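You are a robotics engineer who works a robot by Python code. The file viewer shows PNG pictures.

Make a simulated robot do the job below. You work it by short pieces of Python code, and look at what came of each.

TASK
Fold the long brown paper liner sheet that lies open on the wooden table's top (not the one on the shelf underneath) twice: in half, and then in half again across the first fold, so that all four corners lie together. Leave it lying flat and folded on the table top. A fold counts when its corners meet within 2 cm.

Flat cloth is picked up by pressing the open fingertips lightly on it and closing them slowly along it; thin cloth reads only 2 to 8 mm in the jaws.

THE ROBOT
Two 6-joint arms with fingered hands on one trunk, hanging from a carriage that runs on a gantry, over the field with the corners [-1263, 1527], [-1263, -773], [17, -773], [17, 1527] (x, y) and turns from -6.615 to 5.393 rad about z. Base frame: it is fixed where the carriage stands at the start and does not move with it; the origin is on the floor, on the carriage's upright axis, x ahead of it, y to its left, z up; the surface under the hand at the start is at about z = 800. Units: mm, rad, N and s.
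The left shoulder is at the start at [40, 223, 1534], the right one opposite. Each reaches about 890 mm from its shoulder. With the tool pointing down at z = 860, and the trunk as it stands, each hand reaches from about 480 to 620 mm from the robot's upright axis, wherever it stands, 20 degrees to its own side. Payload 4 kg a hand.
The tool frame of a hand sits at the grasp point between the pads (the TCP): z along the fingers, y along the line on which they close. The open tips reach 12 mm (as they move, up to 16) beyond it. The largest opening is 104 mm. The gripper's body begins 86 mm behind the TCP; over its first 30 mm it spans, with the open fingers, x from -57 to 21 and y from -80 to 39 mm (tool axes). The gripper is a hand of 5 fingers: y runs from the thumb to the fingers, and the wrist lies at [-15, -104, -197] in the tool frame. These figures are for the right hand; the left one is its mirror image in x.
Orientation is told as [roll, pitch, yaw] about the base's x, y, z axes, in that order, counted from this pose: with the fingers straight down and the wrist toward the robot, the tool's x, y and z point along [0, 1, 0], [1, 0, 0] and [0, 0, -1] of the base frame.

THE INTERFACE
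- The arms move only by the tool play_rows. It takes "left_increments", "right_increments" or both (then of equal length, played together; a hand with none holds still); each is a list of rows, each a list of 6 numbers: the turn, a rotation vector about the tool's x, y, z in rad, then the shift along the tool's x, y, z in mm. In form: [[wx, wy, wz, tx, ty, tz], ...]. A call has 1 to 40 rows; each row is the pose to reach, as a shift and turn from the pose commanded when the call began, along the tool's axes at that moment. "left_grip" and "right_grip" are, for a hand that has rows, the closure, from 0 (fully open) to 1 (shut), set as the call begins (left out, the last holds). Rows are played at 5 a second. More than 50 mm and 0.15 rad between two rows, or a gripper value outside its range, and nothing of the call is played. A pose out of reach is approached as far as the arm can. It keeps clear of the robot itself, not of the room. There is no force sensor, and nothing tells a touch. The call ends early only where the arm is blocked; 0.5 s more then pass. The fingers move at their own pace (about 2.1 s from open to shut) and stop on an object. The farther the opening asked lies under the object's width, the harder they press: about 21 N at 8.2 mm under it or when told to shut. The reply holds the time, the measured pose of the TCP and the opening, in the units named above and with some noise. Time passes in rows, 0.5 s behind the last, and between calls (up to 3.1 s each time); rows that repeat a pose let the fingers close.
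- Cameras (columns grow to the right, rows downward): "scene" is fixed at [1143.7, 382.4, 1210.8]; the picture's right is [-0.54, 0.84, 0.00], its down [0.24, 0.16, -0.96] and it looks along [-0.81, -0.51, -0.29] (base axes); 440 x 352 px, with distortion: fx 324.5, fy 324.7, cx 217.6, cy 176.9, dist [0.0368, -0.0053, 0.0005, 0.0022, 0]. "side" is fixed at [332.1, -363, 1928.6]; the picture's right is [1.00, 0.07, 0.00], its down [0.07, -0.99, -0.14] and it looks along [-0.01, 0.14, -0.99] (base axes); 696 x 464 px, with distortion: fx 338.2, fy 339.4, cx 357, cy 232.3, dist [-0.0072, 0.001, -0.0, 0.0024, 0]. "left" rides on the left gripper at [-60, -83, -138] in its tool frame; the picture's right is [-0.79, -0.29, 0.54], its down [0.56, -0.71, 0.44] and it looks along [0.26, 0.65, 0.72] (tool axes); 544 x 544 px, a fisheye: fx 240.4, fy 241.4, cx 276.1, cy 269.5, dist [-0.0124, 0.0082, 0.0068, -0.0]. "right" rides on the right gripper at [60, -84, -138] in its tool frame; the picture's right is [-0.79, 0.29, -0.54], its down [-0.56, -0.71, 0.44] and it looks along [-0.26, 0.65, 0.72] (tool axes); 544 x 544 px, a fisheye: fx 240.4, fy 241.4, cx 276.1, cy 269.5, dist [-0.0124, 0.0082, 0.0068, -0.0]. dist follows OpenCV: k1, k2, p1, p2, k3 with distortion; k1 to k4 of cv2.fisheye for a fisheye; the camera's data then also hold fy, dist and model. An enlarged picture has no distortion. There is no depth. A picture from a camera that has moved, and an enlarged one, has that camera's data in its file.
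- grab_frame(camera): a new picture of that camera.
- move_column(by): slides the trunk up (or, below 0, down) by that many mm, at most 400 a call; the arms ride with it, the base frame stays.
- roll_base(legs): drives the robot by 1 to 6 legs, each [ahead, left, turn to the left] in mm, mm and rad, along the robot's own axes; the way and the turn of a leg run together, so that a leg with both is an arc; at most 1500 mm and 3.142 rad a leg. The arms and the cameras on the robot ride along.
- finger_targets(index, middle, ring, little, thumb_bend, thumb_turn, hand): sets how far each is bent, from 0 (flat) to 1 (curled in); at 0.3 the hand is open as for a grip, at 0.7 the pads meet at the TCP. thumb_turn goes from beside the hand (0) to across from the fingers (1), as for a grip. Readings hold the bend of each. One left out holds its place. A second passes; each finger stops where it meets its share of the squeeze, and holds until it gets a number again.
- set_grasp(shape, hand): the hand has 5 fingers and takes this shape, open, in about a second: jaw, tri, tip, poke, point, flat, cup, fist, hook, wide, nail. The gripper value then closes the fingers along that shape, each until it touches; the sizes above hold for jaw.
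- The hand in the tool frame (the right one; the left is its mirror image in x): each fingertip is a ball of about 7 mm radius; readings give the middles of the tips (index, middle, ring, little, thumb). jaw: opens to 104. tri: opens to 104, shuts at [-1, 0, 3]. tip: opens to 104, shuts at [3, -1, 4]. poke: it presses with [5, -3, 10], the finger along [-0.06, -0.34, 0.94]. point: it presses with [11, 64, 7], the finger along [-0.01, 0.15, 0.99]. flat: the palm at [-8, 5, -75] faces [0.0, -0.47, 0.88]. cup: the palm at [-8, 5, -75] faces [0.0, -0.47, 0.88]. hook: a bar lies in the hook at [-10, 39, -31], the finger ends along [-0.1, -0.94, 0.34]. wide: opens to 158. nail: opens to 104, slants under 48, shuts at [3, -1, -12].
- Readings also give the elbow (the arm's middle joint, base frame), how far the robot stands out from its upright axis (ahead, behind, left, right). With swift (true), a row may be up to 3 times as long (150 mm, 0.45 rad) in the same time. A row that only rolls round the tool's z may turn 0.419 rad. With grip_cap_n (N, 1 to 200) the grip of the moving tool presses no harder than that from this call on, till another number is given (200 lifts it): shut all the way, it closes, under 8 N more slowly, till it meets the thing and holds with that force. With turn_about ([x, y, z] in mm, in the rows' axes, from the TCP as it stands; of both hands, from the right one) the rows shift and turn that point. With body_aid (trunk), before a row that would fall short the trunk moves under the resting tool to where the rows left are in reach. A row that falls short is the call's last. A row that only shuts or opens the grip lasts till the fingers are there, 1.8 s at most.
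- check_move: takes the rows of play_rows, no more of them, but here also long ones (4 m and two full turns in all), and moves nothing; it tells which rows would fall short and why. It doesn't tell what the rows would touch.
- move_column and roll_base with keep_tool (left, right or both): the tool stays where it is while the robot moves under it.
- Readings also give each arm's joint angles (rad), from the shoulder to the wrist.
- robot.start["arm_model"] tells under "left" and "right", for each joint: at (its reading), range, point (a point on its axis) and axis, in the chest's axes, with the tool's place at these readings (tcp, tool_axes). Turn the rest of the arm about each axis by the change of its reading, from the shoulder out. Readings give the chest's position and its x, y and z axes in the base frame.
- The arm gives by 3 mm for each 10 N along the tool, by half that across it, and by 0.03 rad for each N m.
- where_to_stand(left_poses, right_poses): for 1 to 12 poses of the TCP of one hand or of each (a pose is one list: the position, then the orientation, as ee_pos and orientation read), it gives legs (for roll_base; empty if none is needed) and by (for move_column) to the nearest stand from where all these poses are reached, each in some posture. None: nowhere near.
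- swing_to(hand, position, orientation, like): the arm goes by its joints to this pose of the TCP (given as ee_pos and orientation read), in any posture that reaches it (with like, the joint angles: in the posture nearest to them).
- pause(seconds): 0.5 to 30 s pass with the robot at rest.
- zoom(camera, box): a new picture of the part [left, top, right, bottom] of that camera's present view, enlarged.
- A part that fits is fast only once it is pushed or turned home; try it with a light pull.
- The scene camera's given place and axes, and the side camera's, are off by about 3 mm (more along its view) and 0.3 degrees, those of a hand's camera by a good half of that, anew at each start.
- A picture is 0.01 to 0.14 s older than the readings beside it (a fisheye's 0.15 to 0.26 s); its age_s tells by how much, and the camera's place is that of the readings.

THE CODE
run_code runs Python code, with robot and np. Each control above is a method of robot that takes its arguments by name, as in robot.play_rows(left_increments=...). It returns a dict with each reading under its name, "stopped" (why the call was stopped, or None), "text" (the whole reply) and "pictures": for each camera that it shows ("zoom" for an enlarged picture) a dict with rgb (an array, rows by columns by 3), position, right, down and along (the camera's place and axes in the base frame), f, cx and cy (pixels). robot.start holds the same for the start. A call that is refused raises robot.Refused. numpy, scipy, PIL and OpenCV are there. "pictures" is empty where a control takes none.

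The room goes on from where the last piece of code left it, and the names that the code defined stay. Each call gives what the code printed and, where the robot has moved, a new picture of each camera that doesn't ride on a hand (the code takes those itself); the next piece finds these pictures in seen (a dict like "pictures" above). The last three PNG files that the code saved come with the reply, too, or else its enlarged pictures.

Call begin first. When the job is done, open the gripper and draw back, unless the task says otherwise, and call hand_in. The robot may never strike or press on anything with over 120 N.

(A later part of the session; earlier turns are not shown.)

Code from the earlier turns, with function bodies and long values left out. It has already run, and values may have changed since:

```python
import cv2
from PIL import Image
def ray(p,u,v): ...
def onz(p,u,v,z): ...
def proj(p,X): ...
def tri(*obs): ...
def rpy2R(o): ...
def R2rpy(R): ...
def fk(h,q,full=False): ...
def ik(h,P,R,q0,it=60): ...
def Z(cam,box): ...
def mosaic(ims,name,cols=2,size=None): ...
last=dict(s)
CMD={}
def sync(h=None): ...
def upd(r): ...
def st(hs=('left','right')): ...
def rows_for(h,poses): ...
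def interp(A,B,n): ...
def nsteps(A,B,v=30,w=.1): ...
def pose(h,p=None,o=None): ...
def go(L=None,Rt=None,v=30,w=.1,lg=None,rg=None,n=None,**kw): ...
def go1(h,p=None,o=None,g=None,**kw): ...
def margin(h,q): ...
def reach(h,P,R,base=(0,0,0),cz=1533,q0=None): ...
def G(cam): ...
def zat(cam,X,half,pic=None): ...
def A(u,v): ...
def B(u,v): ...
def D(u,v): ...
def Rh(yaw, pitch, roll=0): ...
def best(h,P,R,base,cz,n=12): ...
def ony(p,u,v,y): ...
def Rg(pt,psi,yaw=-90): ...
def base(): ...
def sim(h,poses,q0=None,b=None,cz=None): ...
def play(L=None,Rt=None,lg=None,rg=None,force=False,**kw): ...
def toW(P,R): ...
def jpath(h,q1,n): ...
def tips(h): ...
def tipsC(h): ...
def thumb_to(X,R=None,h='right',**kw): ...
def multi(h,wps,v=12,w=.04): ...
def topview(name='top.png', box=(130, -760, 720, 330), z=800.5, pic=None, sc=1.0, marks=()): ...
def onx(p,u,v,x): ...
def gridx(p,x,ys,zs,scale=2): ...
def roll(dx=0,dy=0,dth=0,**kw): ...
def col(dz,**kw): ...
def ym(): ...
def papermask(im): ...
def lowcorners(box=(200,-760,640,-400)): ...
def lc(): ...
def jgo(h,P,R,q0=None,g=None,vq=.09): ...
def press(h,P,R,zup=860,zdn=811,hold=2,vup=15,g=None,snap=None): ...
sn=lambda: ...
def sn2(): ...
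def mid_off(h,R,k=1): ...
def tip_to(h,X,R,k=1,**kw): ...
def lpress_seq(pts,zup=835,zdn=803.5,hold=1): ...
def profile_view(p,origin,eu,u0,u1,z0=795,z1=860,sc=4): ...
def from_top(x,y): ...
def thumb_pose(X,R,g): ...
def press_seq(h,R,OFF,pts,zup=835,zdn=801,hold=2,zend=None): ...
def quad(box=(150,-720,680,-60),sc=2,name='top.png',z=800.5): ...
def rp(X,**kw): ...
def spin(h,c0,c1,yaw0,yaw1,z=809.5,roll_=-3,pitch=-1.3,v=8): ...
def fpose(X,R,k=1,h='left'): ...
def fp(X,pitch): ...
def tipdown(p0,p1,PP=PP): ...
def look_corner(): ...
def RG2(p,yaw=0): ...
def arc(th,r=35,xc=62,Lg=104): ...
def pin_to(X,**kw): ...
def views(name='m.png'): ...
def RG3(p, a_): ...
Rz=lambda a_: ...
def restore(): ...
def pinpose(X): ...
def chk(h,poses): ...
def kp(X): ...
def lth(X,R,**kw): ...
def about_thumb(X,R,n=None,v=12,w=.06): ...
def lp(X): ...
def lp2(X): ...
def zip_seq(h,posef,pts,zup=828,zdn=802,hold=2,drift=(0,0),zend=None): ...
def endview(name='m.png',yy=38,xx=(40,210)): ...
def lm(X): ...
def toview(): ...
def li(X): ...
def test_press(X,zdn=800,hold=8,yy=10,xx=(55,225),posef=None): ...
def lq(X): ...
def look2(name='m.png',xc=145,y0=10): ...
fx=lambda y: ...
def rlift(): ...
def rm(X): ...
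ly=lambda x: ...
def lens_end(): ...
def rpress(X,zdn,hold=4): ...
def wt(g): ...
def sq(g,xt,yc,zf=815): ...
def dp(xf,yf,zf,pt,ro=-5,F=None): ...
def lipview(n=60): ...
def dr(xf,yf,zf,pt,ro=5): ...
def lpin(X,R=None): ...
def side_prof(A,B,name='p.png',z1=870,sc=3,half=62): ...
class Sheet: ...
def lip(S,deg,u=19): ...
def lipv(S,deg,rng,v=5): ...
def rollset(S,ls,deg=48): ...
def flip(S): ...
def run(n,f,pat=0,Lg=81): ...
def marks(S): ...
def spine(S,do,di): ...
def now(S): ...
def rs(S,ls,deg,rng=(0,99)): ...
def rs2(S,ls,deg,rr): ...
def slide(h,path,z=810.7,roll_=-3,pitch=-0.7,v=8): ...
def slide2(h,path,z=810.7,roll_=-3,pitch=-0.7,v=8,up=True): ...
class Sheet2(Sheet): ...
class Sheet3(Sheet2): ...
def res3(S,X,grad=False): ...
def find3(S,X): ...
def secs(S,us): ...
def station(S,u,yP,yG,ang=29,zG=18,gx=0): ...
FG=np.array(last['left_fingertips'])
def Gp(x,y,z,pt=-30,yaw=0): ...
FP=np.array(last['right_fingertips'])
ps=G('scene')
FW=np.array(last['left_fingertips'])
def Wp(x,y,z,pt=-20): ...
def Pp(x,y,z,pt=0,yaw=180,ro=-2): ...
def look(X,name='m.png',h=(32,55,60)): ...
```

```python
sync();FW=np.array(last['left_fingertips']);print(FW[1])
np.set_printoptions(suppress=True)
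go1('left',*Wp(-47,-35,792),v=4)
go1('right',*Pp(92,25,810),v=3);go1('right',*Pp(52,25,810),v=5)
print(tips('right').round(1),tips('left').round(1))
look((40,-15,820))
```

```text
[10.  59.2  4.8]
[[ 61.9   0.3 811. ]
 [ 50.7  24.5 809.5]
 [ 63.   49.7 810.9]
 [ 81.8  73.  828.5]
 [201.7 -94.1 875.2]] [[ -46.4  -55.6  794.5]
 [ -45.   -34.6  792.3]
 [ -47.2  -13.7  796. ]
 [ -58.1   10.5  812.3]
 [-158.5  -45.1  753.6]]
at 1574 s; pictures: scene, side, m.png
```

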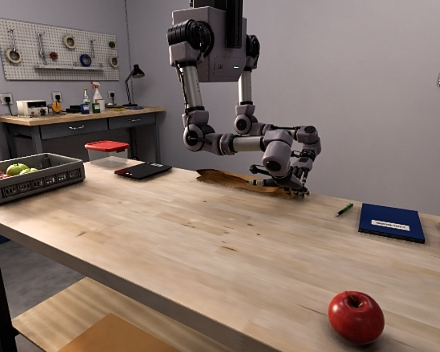

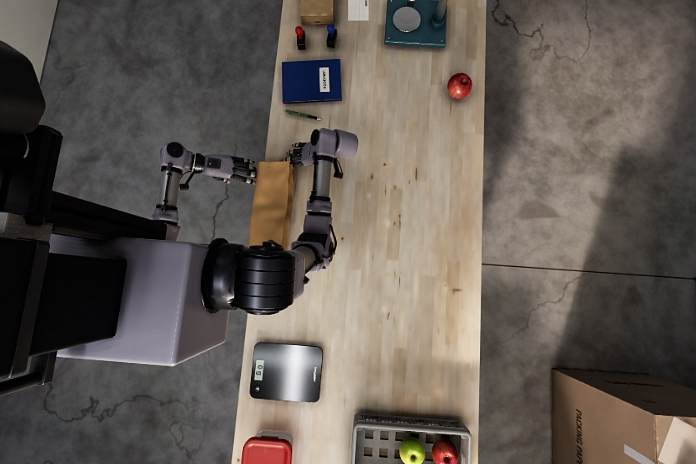

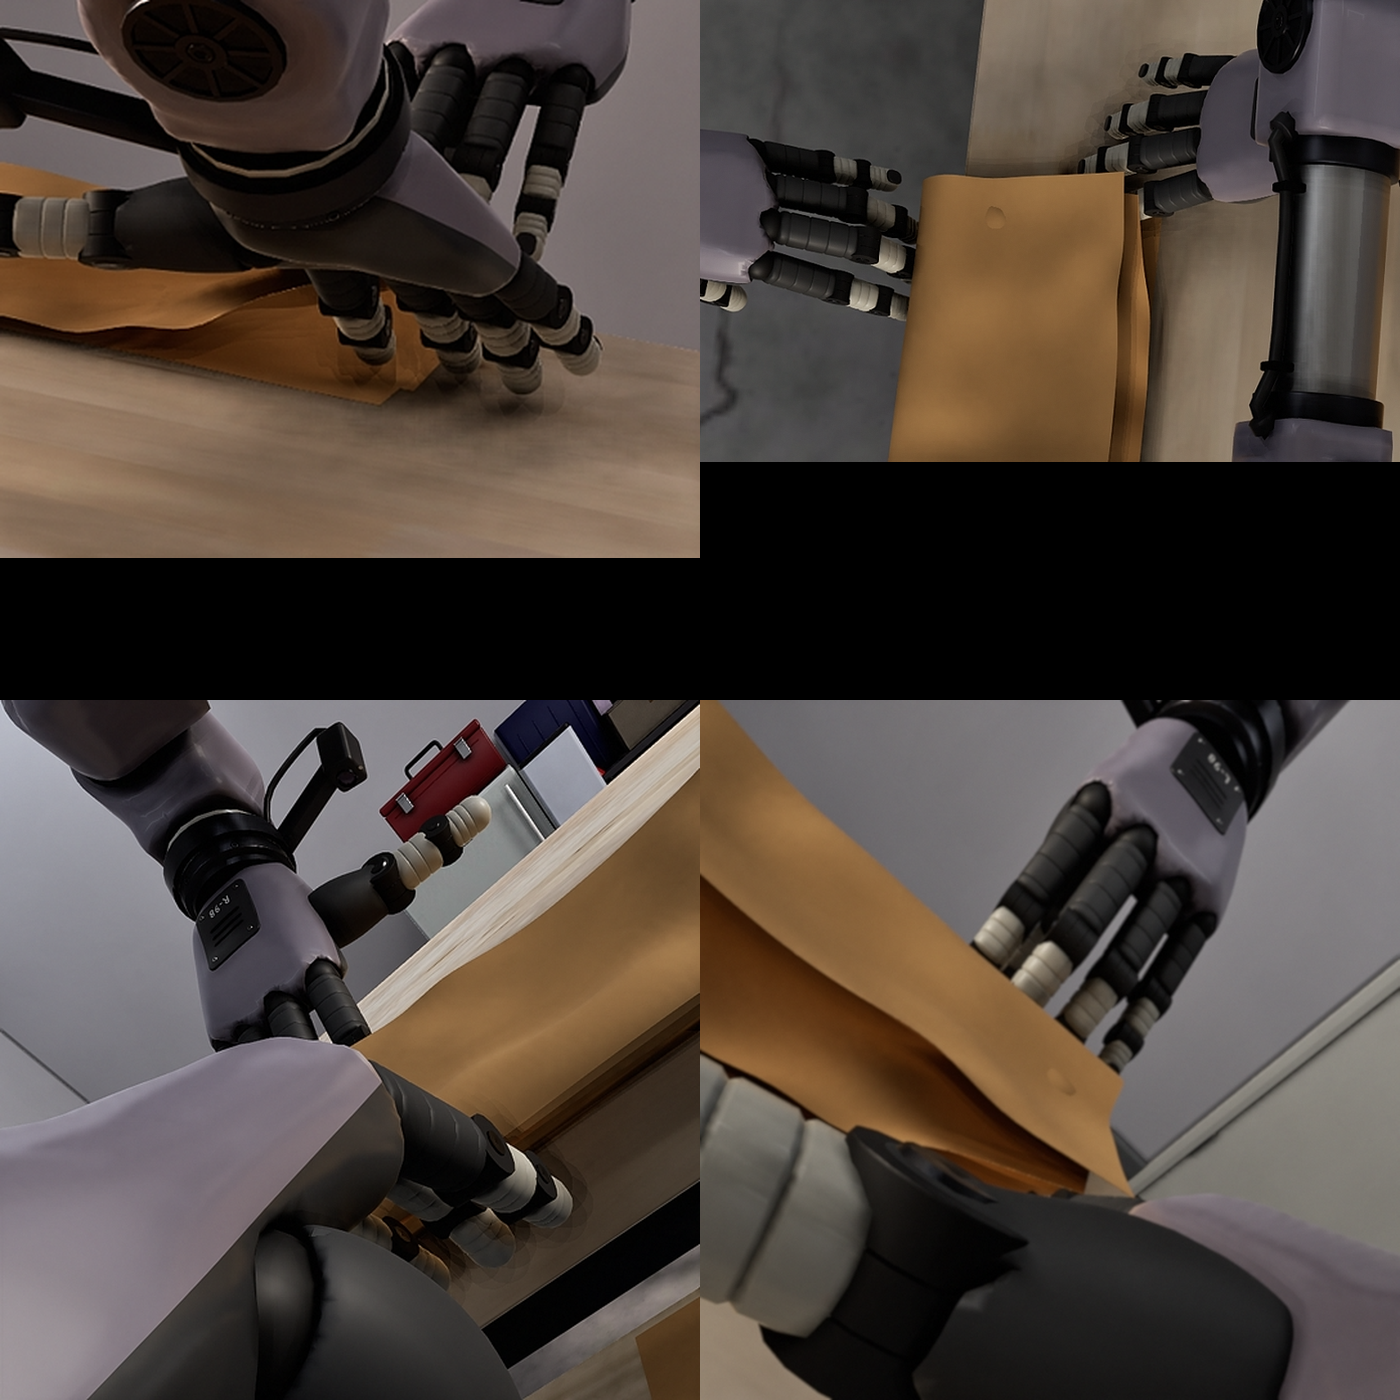

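```python
go1('right',*Pp(17,25,810.5),v=5)
print(tips('right').round(1))
look((40,-15,820))
```

```text
[[ 27.3   1.5 808.9]
 [ 16.   25.7 807.4]
 [ 28.3  50.9 808.8]
 [ 47.1  74.2 826.4]
 [166.9 -92.9 873.4]]
at 1576 s; pictures: scene, side, m.png
```

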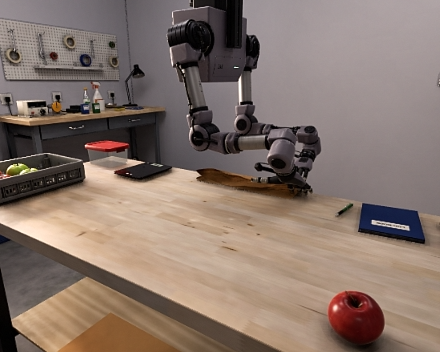

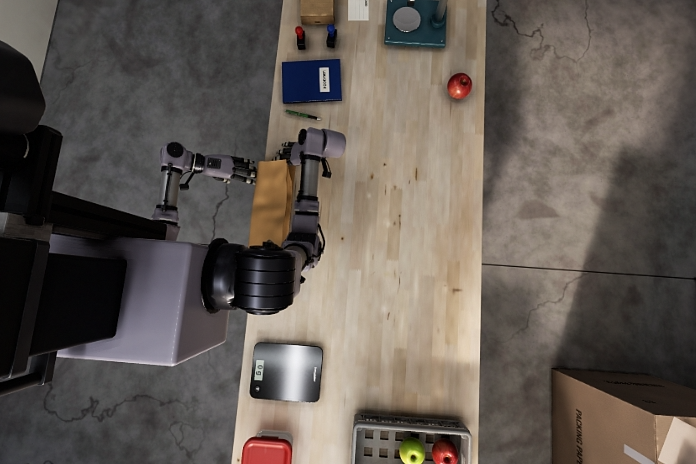

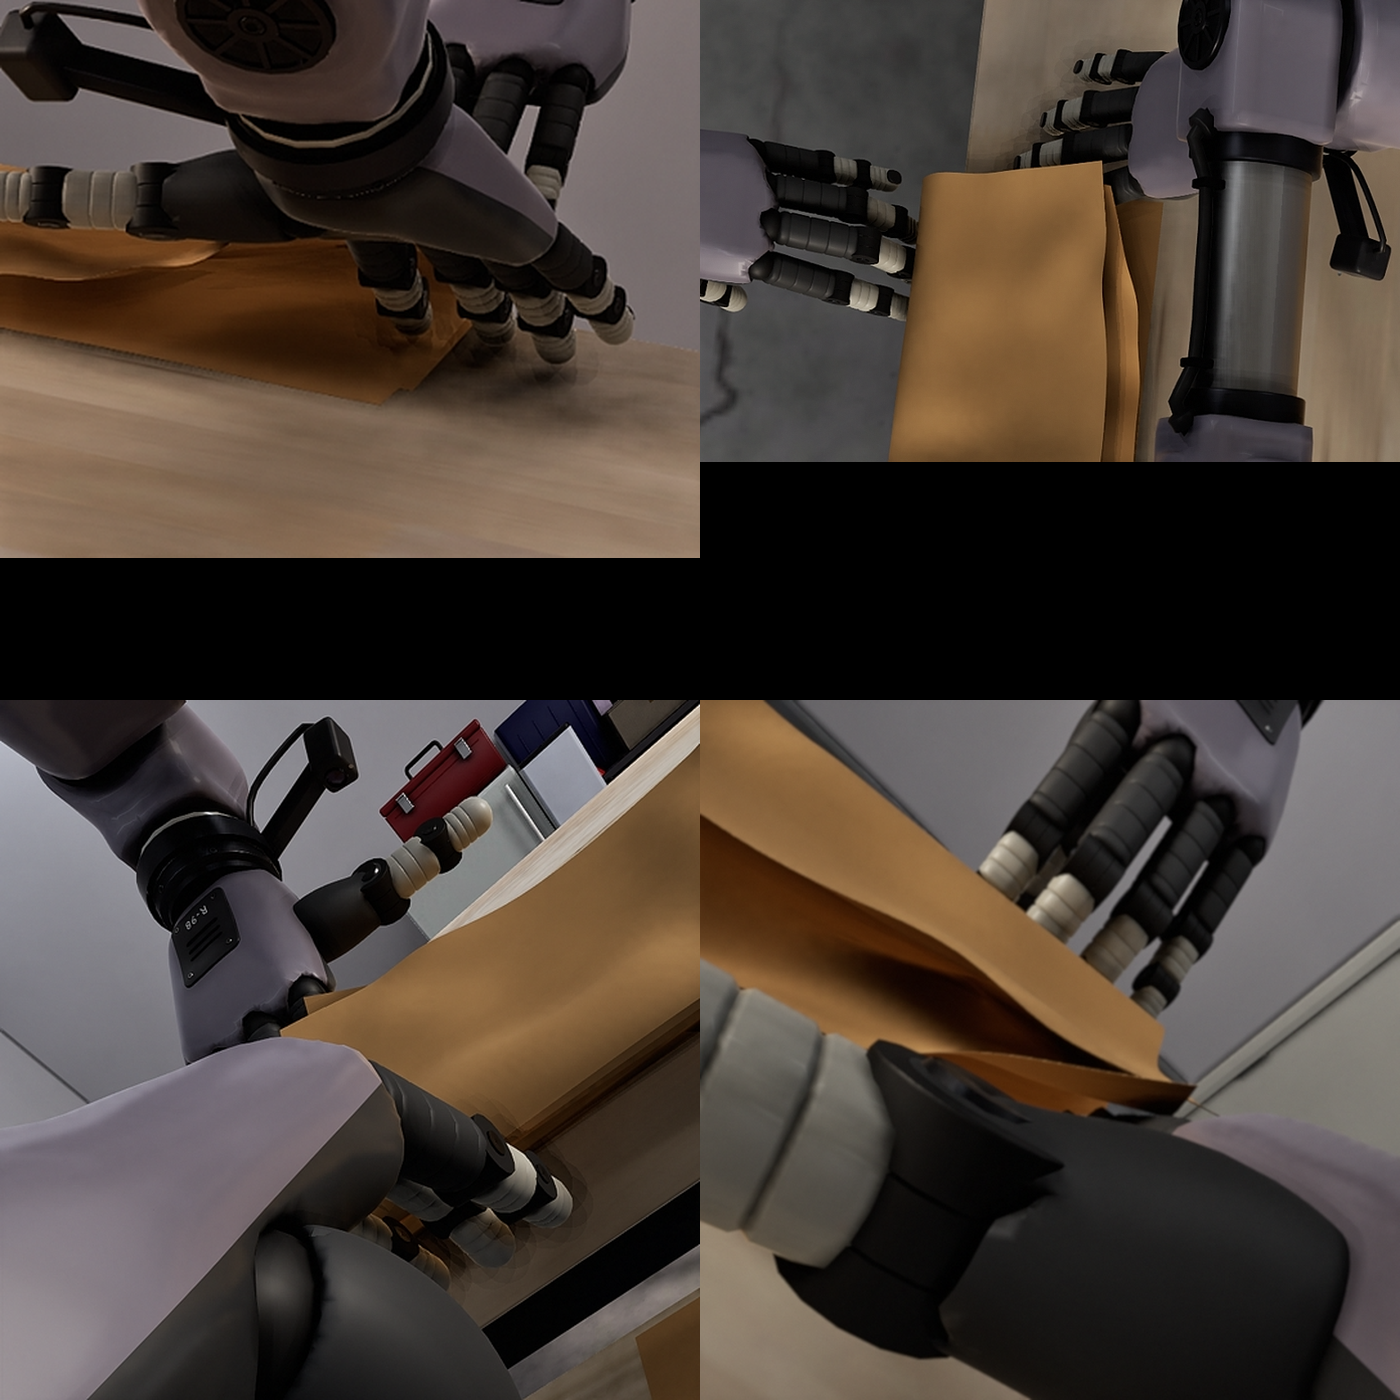

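```python
go1('right',*Pp(17,25,812.5),v=3);go1('right',*Pp(17,-30,812.5),v=5)
print(tips('right').round(1))
look((40,-35,820))
```

```text
[[  27.2  -52.6  812.6]
 [  15.9  -28.4  811.1]
 [  28.2   -3.2  812.5]
 [  47.    20.1  830.1]
 [ 166.8 -147.   877.1]]
at 1579 s; pictures: scene, side, m.png
```

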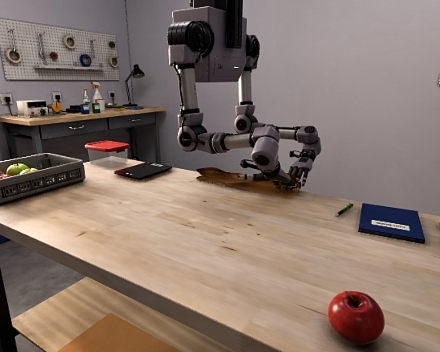

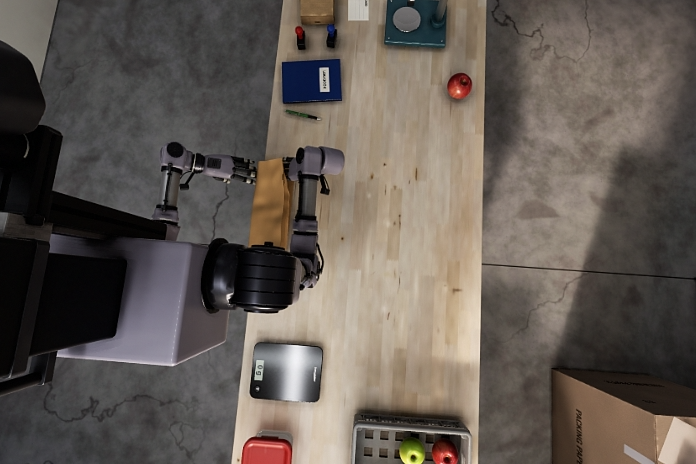

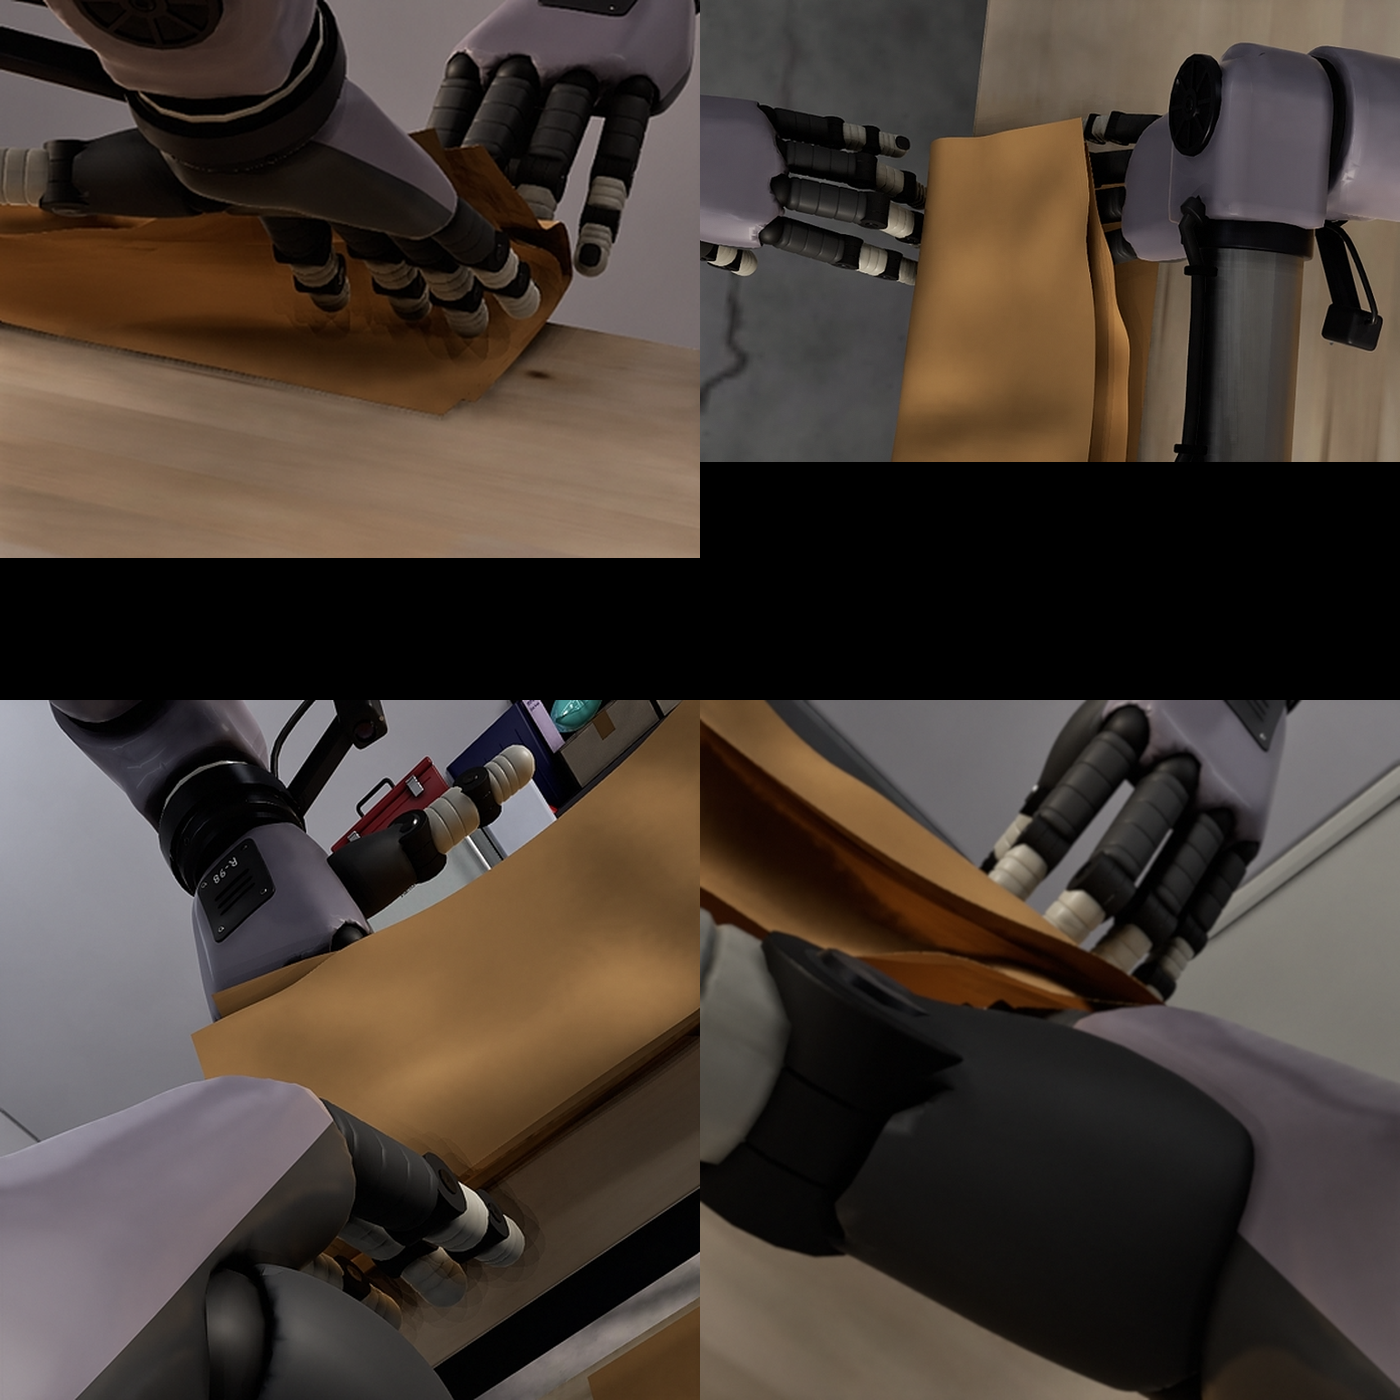

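```python
go1('right',*Pp(17,-45,813),v=5);go1('right',*Pp(-6,-45,813),v=4);go1('right',*Pp(-6,-45,805.5),v=2)
print(tips('right').round(1),last['right_fingertips'])
go1('left',*Wp(-130,-35,785),v=15)
upd(robot.finger_targets(index=0,middle=0,ring=0,little=0,hand='left'));upd(robot.pause(seconds=2.5));sync()
FG=np.array(last['left_fingertips']);print(FG)
CMD['right']=Pp(-6,-45,805.5)
go1('left',*Gp(-70,-45,786),v=12,w=.05)
print(tips('left').round(1),tips('right')[1])
print(chk('left',[Gp(-30,-45,786),Gp(-30,-45,818),Gp(-21,-45,819),Gp(-17,-45,820),Gp(-13,-45,822)])[:500])
look((10,-35,820))
```

```text
[[   5.6  -67.6  808. ]
 [  -7.1  -42.6  806.7]
 [   6.6  -17.4  808. ]
 [  26.1    5.4  824.6]
 [ 146.7 -161.7  869.7]] [[15.0, 95.5, -23.0], [-9.9, 108.2, -20.7], [-35.1, 94.5, -21.0], [-58.6, 75.1, -36.8], [106.6, -45.2, -89.2]]
[[-12.9  71.   -3. ]
 [ 10.  105.  -17.7]
 [ 34.   97.1 -24.8]
 [ 58.8  74.3 -35.8]
 [  0.1 -60.7   2.2]]
[[ -91.3  -67.6  755.4]
 [ -70.6  -45.8  783. ]
 [ -80.6  -21.4  786.9]
 [-105.4    3.6  785.8]
 [-204.5  -55.3  685.5]] [ -8.23809894 -43.0476951  808.20967384]
every row is in reach
left fingertips at the last pose, as now bent (base frame): [[-33.0, -67.0, 791.0], [-12.0, -45.0, 819.0], [-22.0, -20.0, 822.0], [-47.0, 4.0, 822.0], [-145.0, -55.0, 722.0]]
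at 1590 s; pictures: scene, side, m.png
```

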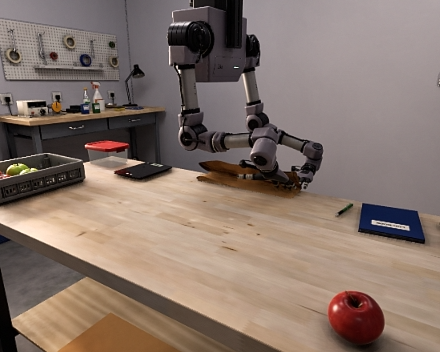

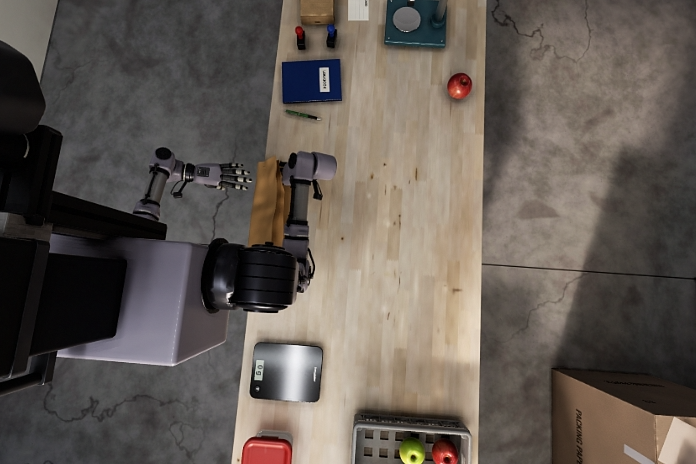

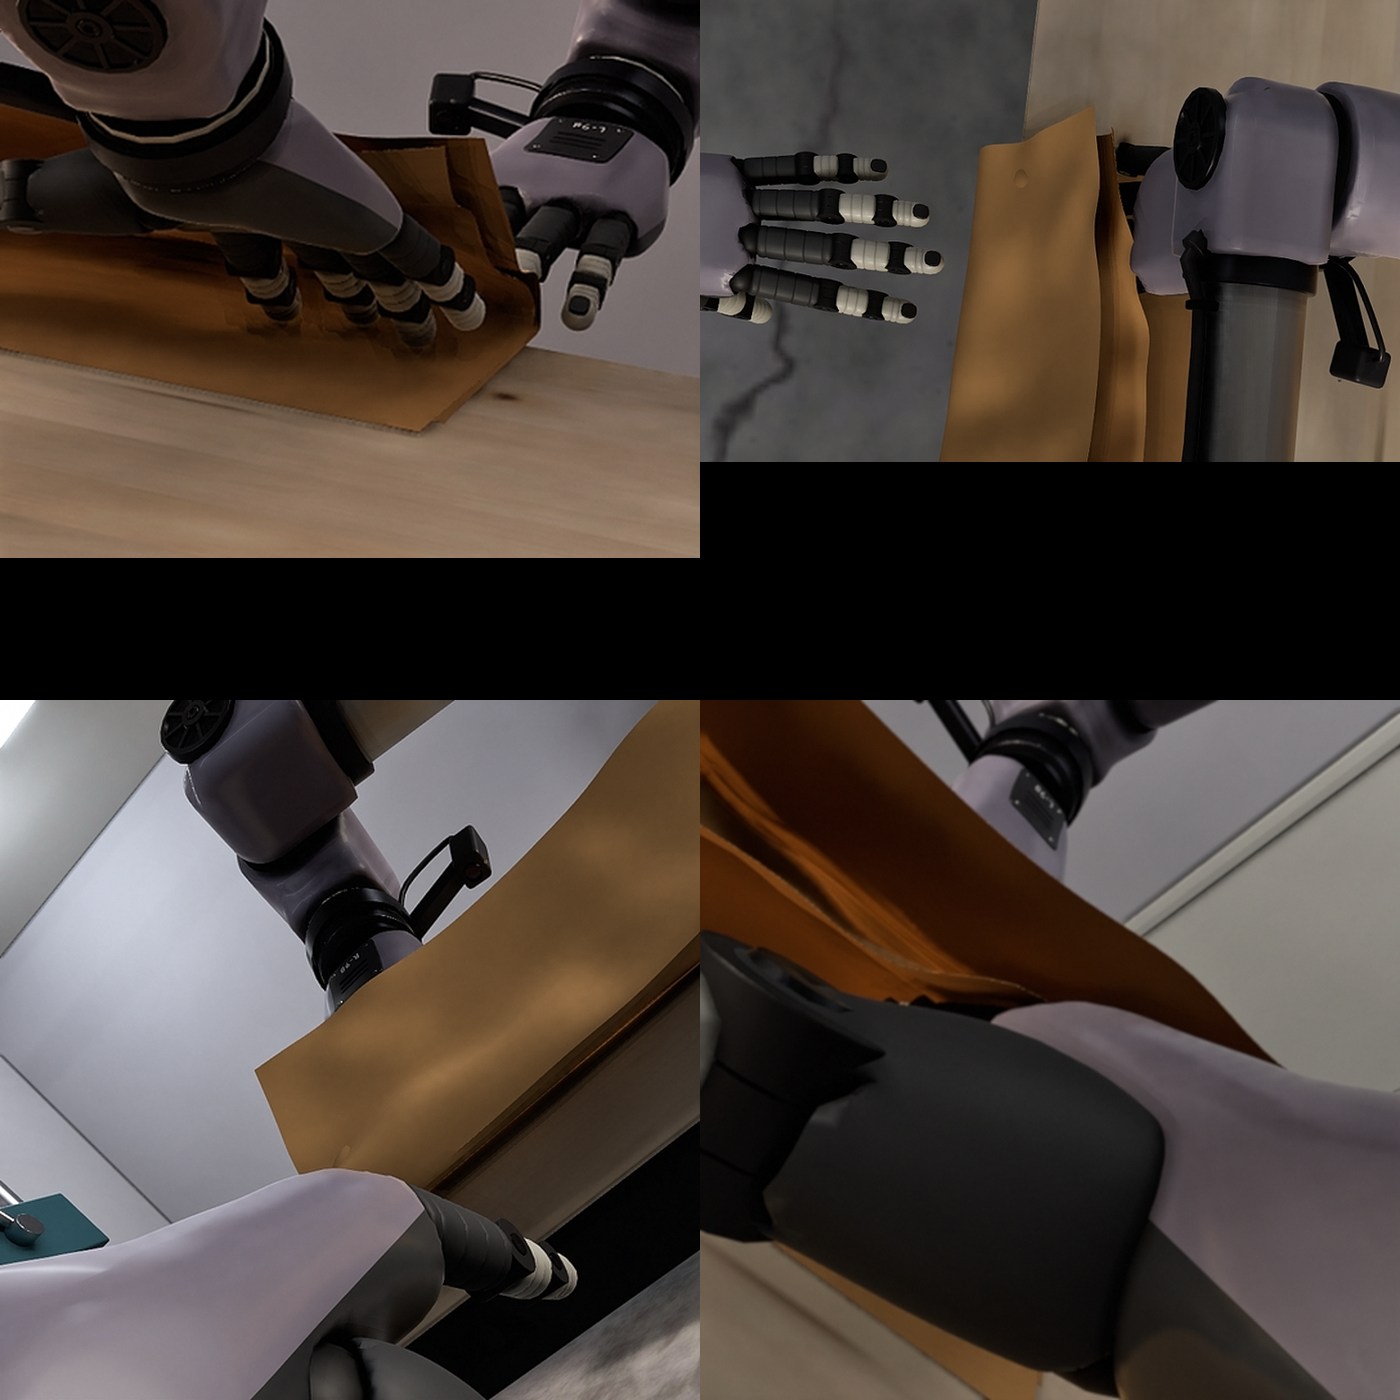

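```python
upd(robot.pause(seconds=.5));FG=np.array(last['left_fingertips']);print(FG[:3],tips('left')[1],tips('right')[1])
def basetop(box=(-50,-420,130,40),name='top.png',sc=3):
    X=np.array([(box[0]+box[2])/2,(box[1]+box[3])/2,801]);uv=proj(ps,[(x,y,801) for x in(box[0],box[2]) for y in(box[1],box[3])])
    p=Z('scene',[uv[:,0].min()-2,uv[:,1].min()-8,uv[:,0].max()+2,uv[:,1].max()+8])
    im,raw=topview(None,box,z=801,pic=p,sc=sc)
    for x in range(int(np.ceil(box[0]/10)*10),box[2],10): cv2.line(im,(int((x-box[0])*sc),im.shape[0]-8),(int((x-box[0])*sc),im.shape[0]),(0,255,0),1)
    if name: Image.fromarray(im).save(name)
    return im
a=basetop((-50,-160,130,40),None,4);b_,_=topview(None,(-110,-160,70,40),z=812,sc=4)
mosaic([a,b_],'top.png',2)
```

```text
[[-12.1  72.3  -2.6]
 [ 10.  102.3 -14. ]
 [ 34.   97.1 -24.8]] [-70.57492822 -45.26802509 780.02585969] [ -8.23809894 -43.0476951  808.20967384]
at 1591 s; pictures: scene, side, top.png
```

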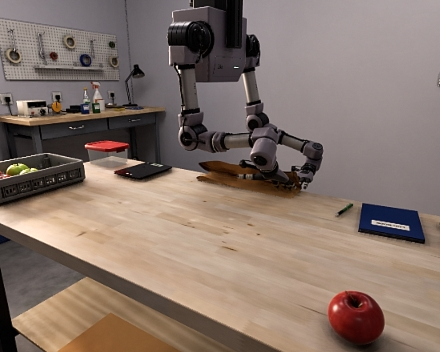

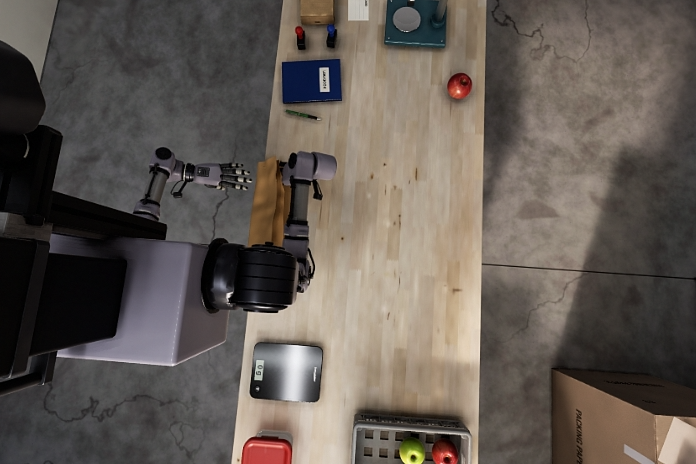

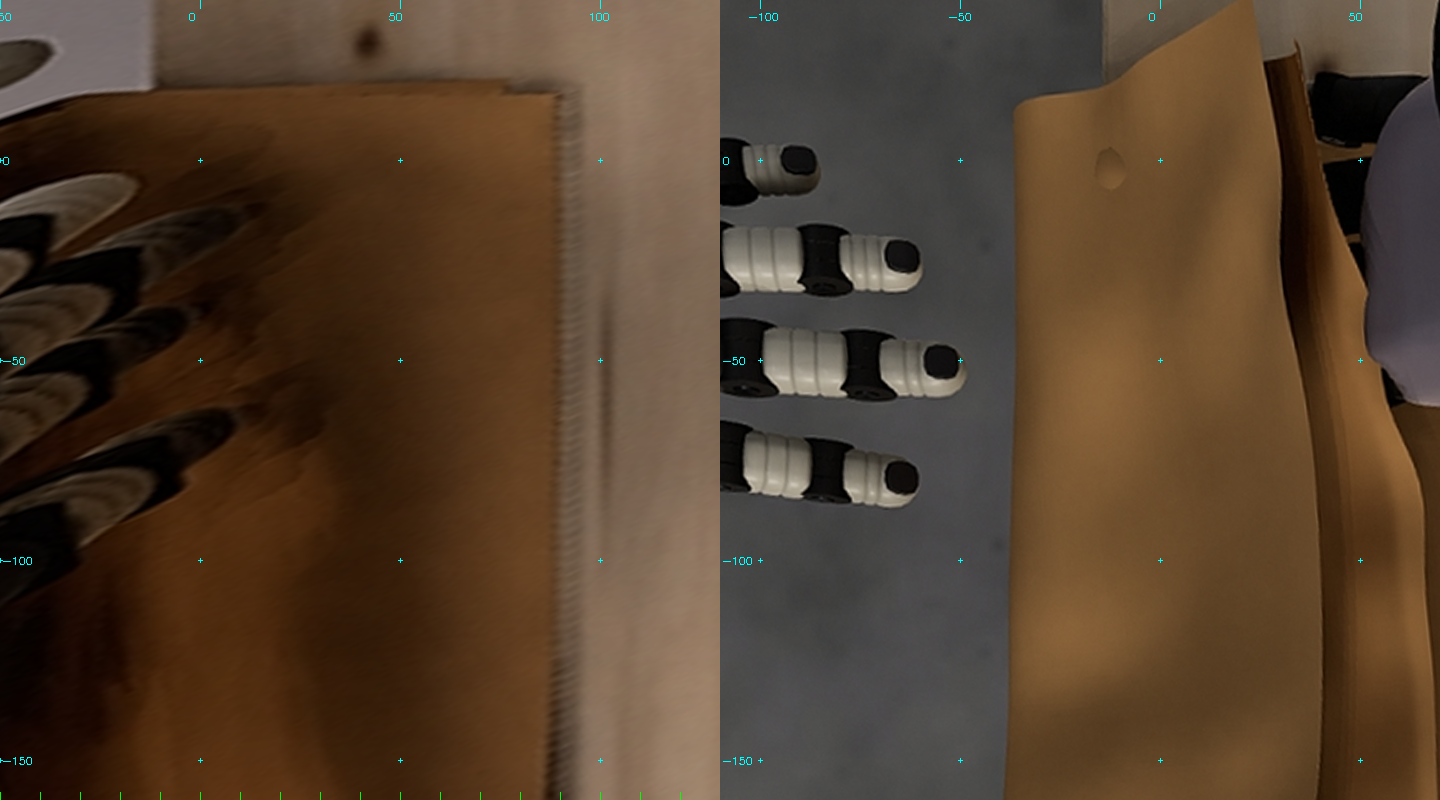

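```python
r=upd(robot.finger_targets(index=0,middle=0,ring=0,little=0,hand='left'));print(r['text'][:400]);upd(robot.pause(seconds=2))
FG=np.array(last['left_fingertips']);print(FG,last['left_bend'])
```

```text
clock: 1591.9
left_ee_pos: [-152.8, -55.3, 717.3]
left_orientation: [-0.001, -0.517, -0.001]
left_gripper_width: 117.8
left_shape: fingers
left_bend: [0.19, 0.01, 0.01, 0.0, 0.32, 0.97]
left_fingertips: [[-11.6, 71.3, -3.9], [10.8, 104.4, -17.3], [34.0, 97.1, -24.8], [59.0, 74.9, -36.1], [0.1, -60.7, 2.2]]
left_joint angles: [0.08, 0.089, 0.0, 1.223, 1.258, -1.492, -1.826]
left_elbow: [-303.2, -31
[[-13.   72.9  -4. ]
 [ 10.4 106.5 -18.9]
 [ 34.   97.1 -24.8]
 [ 59.   74.9 -36.1]
 [  0.1 -60.7   2.2]] [0.19, 0.0, 0.01, 0.0, 0.32, 0.97]
at 1594 s; pictures: scene, side
```

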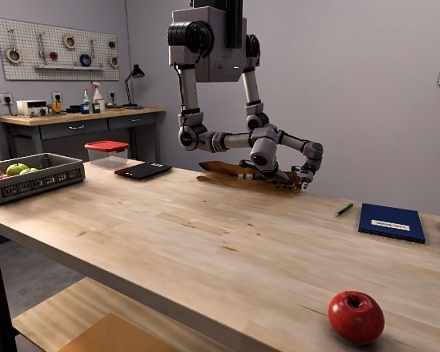

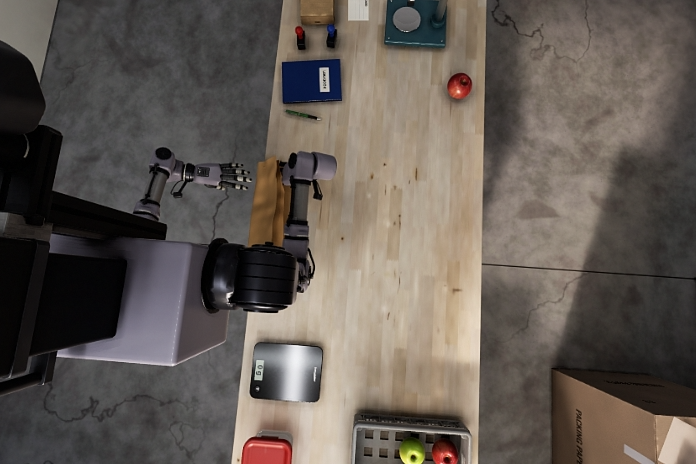

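```python
r=upd(robot.set_grasp(shape='flat',hand='left'));upd(robot.pause(seconds=3))
FG=np.array(last['left_fingertips']);print(FG,last['left_bend']);print(tips('left').round(1))
```

```text
[[-14.1  96.3 -24.8]
 [ 10.4 106.5 -18.9]
 [ 34.   97.1 -24.8]
 [ 59.   74.9 -36.1]
 [-40.5  56.5 -46.5]] [0.0, 0.0, 0.01, 0.0, 0.32, 0.0]
[[ -81.3  -69.4  786.5]
 [ -69.4  -45.   786.4]
 [ -80.5  -21.3  786.8]
 [-105.3    3.7  785.7]
 [-126.6  -95.8  785.7]]
at 1598 s; pictures: scene, side
```

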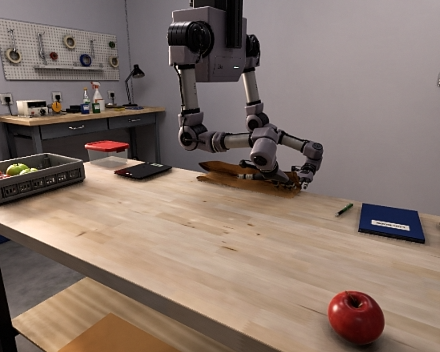

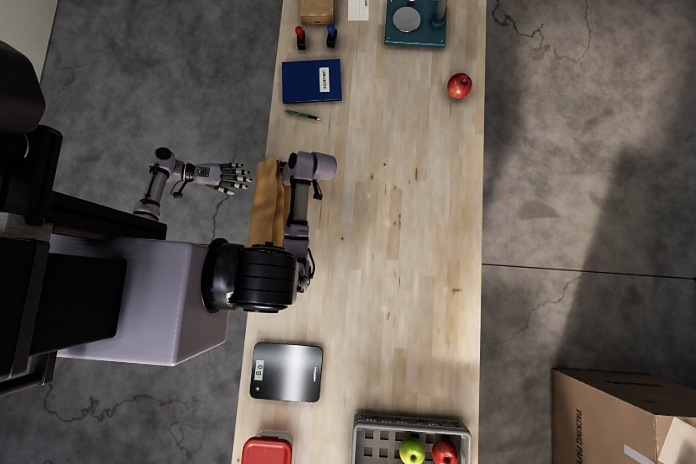

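```python
def gpath(pts,y,v=3): return play(L=multi('left',[Gp(x,y,z) for x,z in pts],v=v,w=.05))
gpath([(-48,796)],-45,8);gpath([(-36,806),(-30,813),(-22,817)],-45)
print(tips('left')[1].round(1),tips('right')[1].round(1),last['right_fingertips'][1])
def look2(y,name='m.png'):
    a=zat('scene',(-10,y+30,820),20,ps);b=zat('side',(0,y,820),45)
    mosaic([a,b],name,2,750)
look2(-45)
```

```text
[-24.5 -44.1 816.5] [ -6.6 -43.4 810.1] [-9.8, 107.7, -21.8]
at 1602 s; pictures: scene, side, m.png
```

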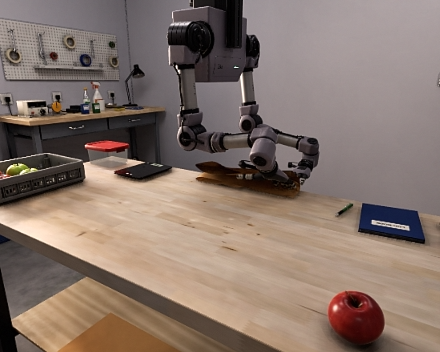

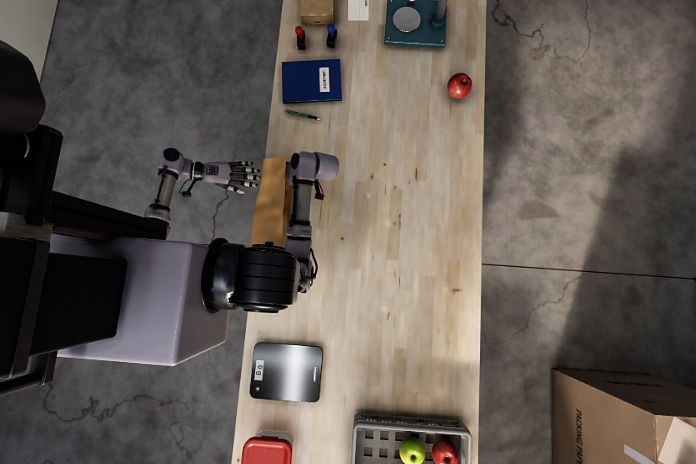

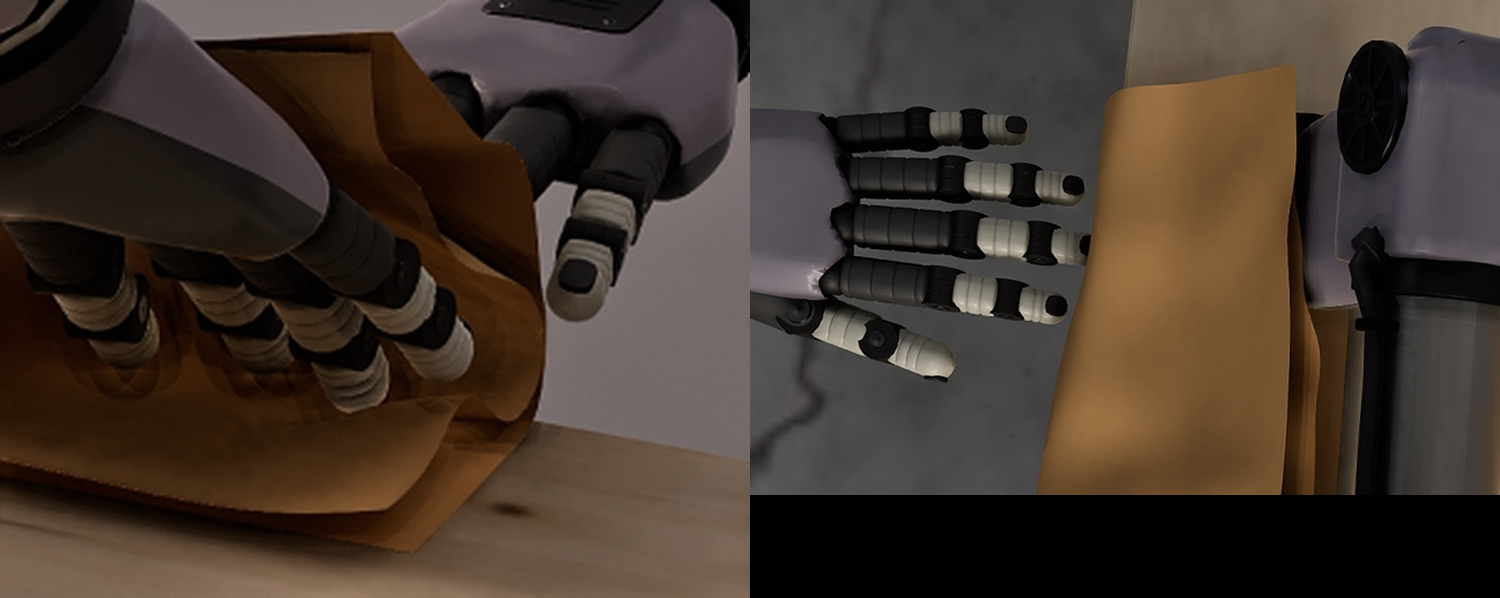

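```python
p=zat('scene',(20,15,830),16,ps)
im=profile_view(p,(0,18,0),np.array([1.,0,0]),-60,110,790,900,6)
a=basetop((-50,-160,130,40),None,4)
mosaic([im,a],'p.png',2);Image.fromarray(p['rgb']).resize((1100,880),Image.LANCZOS).save('q.png')
```

```text
at 1603 s; pictures: q.png
```

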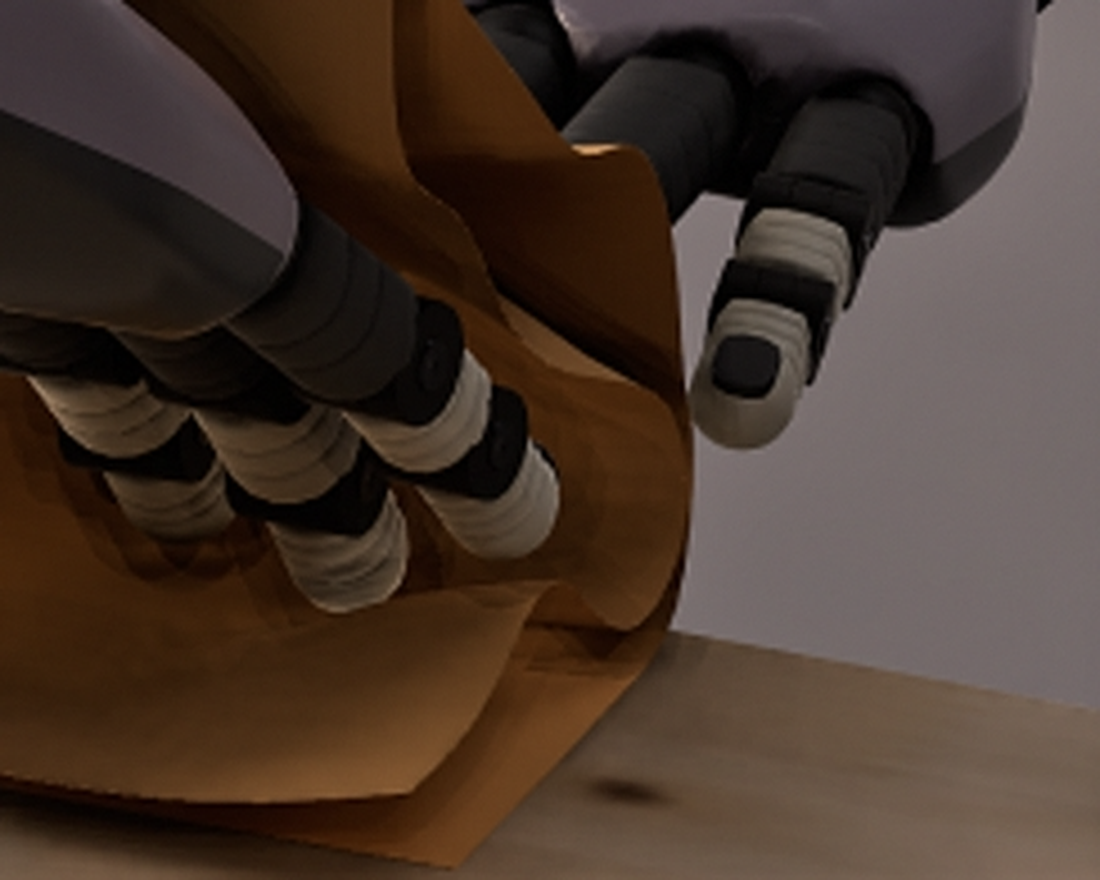

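```python
Image.fromarray(im).save('p1.png');Image.fromarray(a).save('p2.png')
```

```text
at 1603 s; pictures: p1.png, p2.png
```

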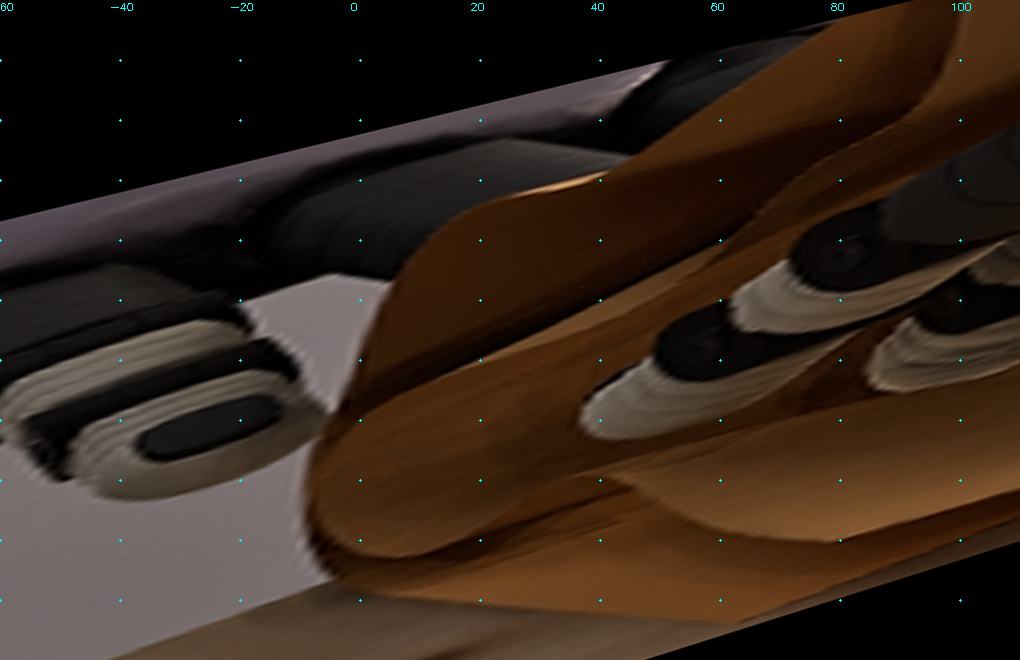

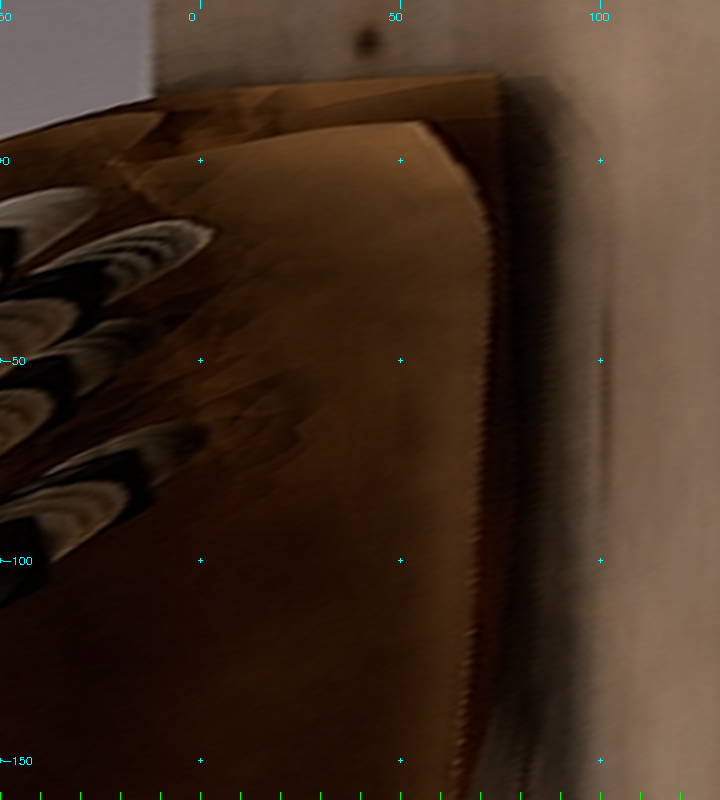

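```python
gpath([(-34,812),(-55,806)],-45,4)
look2(-45,'m1.png')
go1('right',*Pp(-6,-45,812),v=2)
play(Rt=multi('right',[Pp(-4,-45,812,pt=-7),Pp(-2,-45,812,pt=-14)],v=5,w=.02))
print(tips('right').round(1))
look2(-45,'m2.png')
a=basetop((-50,-160,130,40),None,4);b_,_=topview(None,(-110,-160,70,40),z=812,sc=4)
mosaic([a,b_],'top.png',2)
```

```text
[[   8.2  -68.8  808.7]
 [  -3.7  -44.   808.7]
 [   9.5  -18.3  807. ]
 [  31.9    4.3  819.7]
 [ 160.7 -162.7  835.8]]
at 1610 s; pictures: scene, side, m1.png, m2.png, top.png
```

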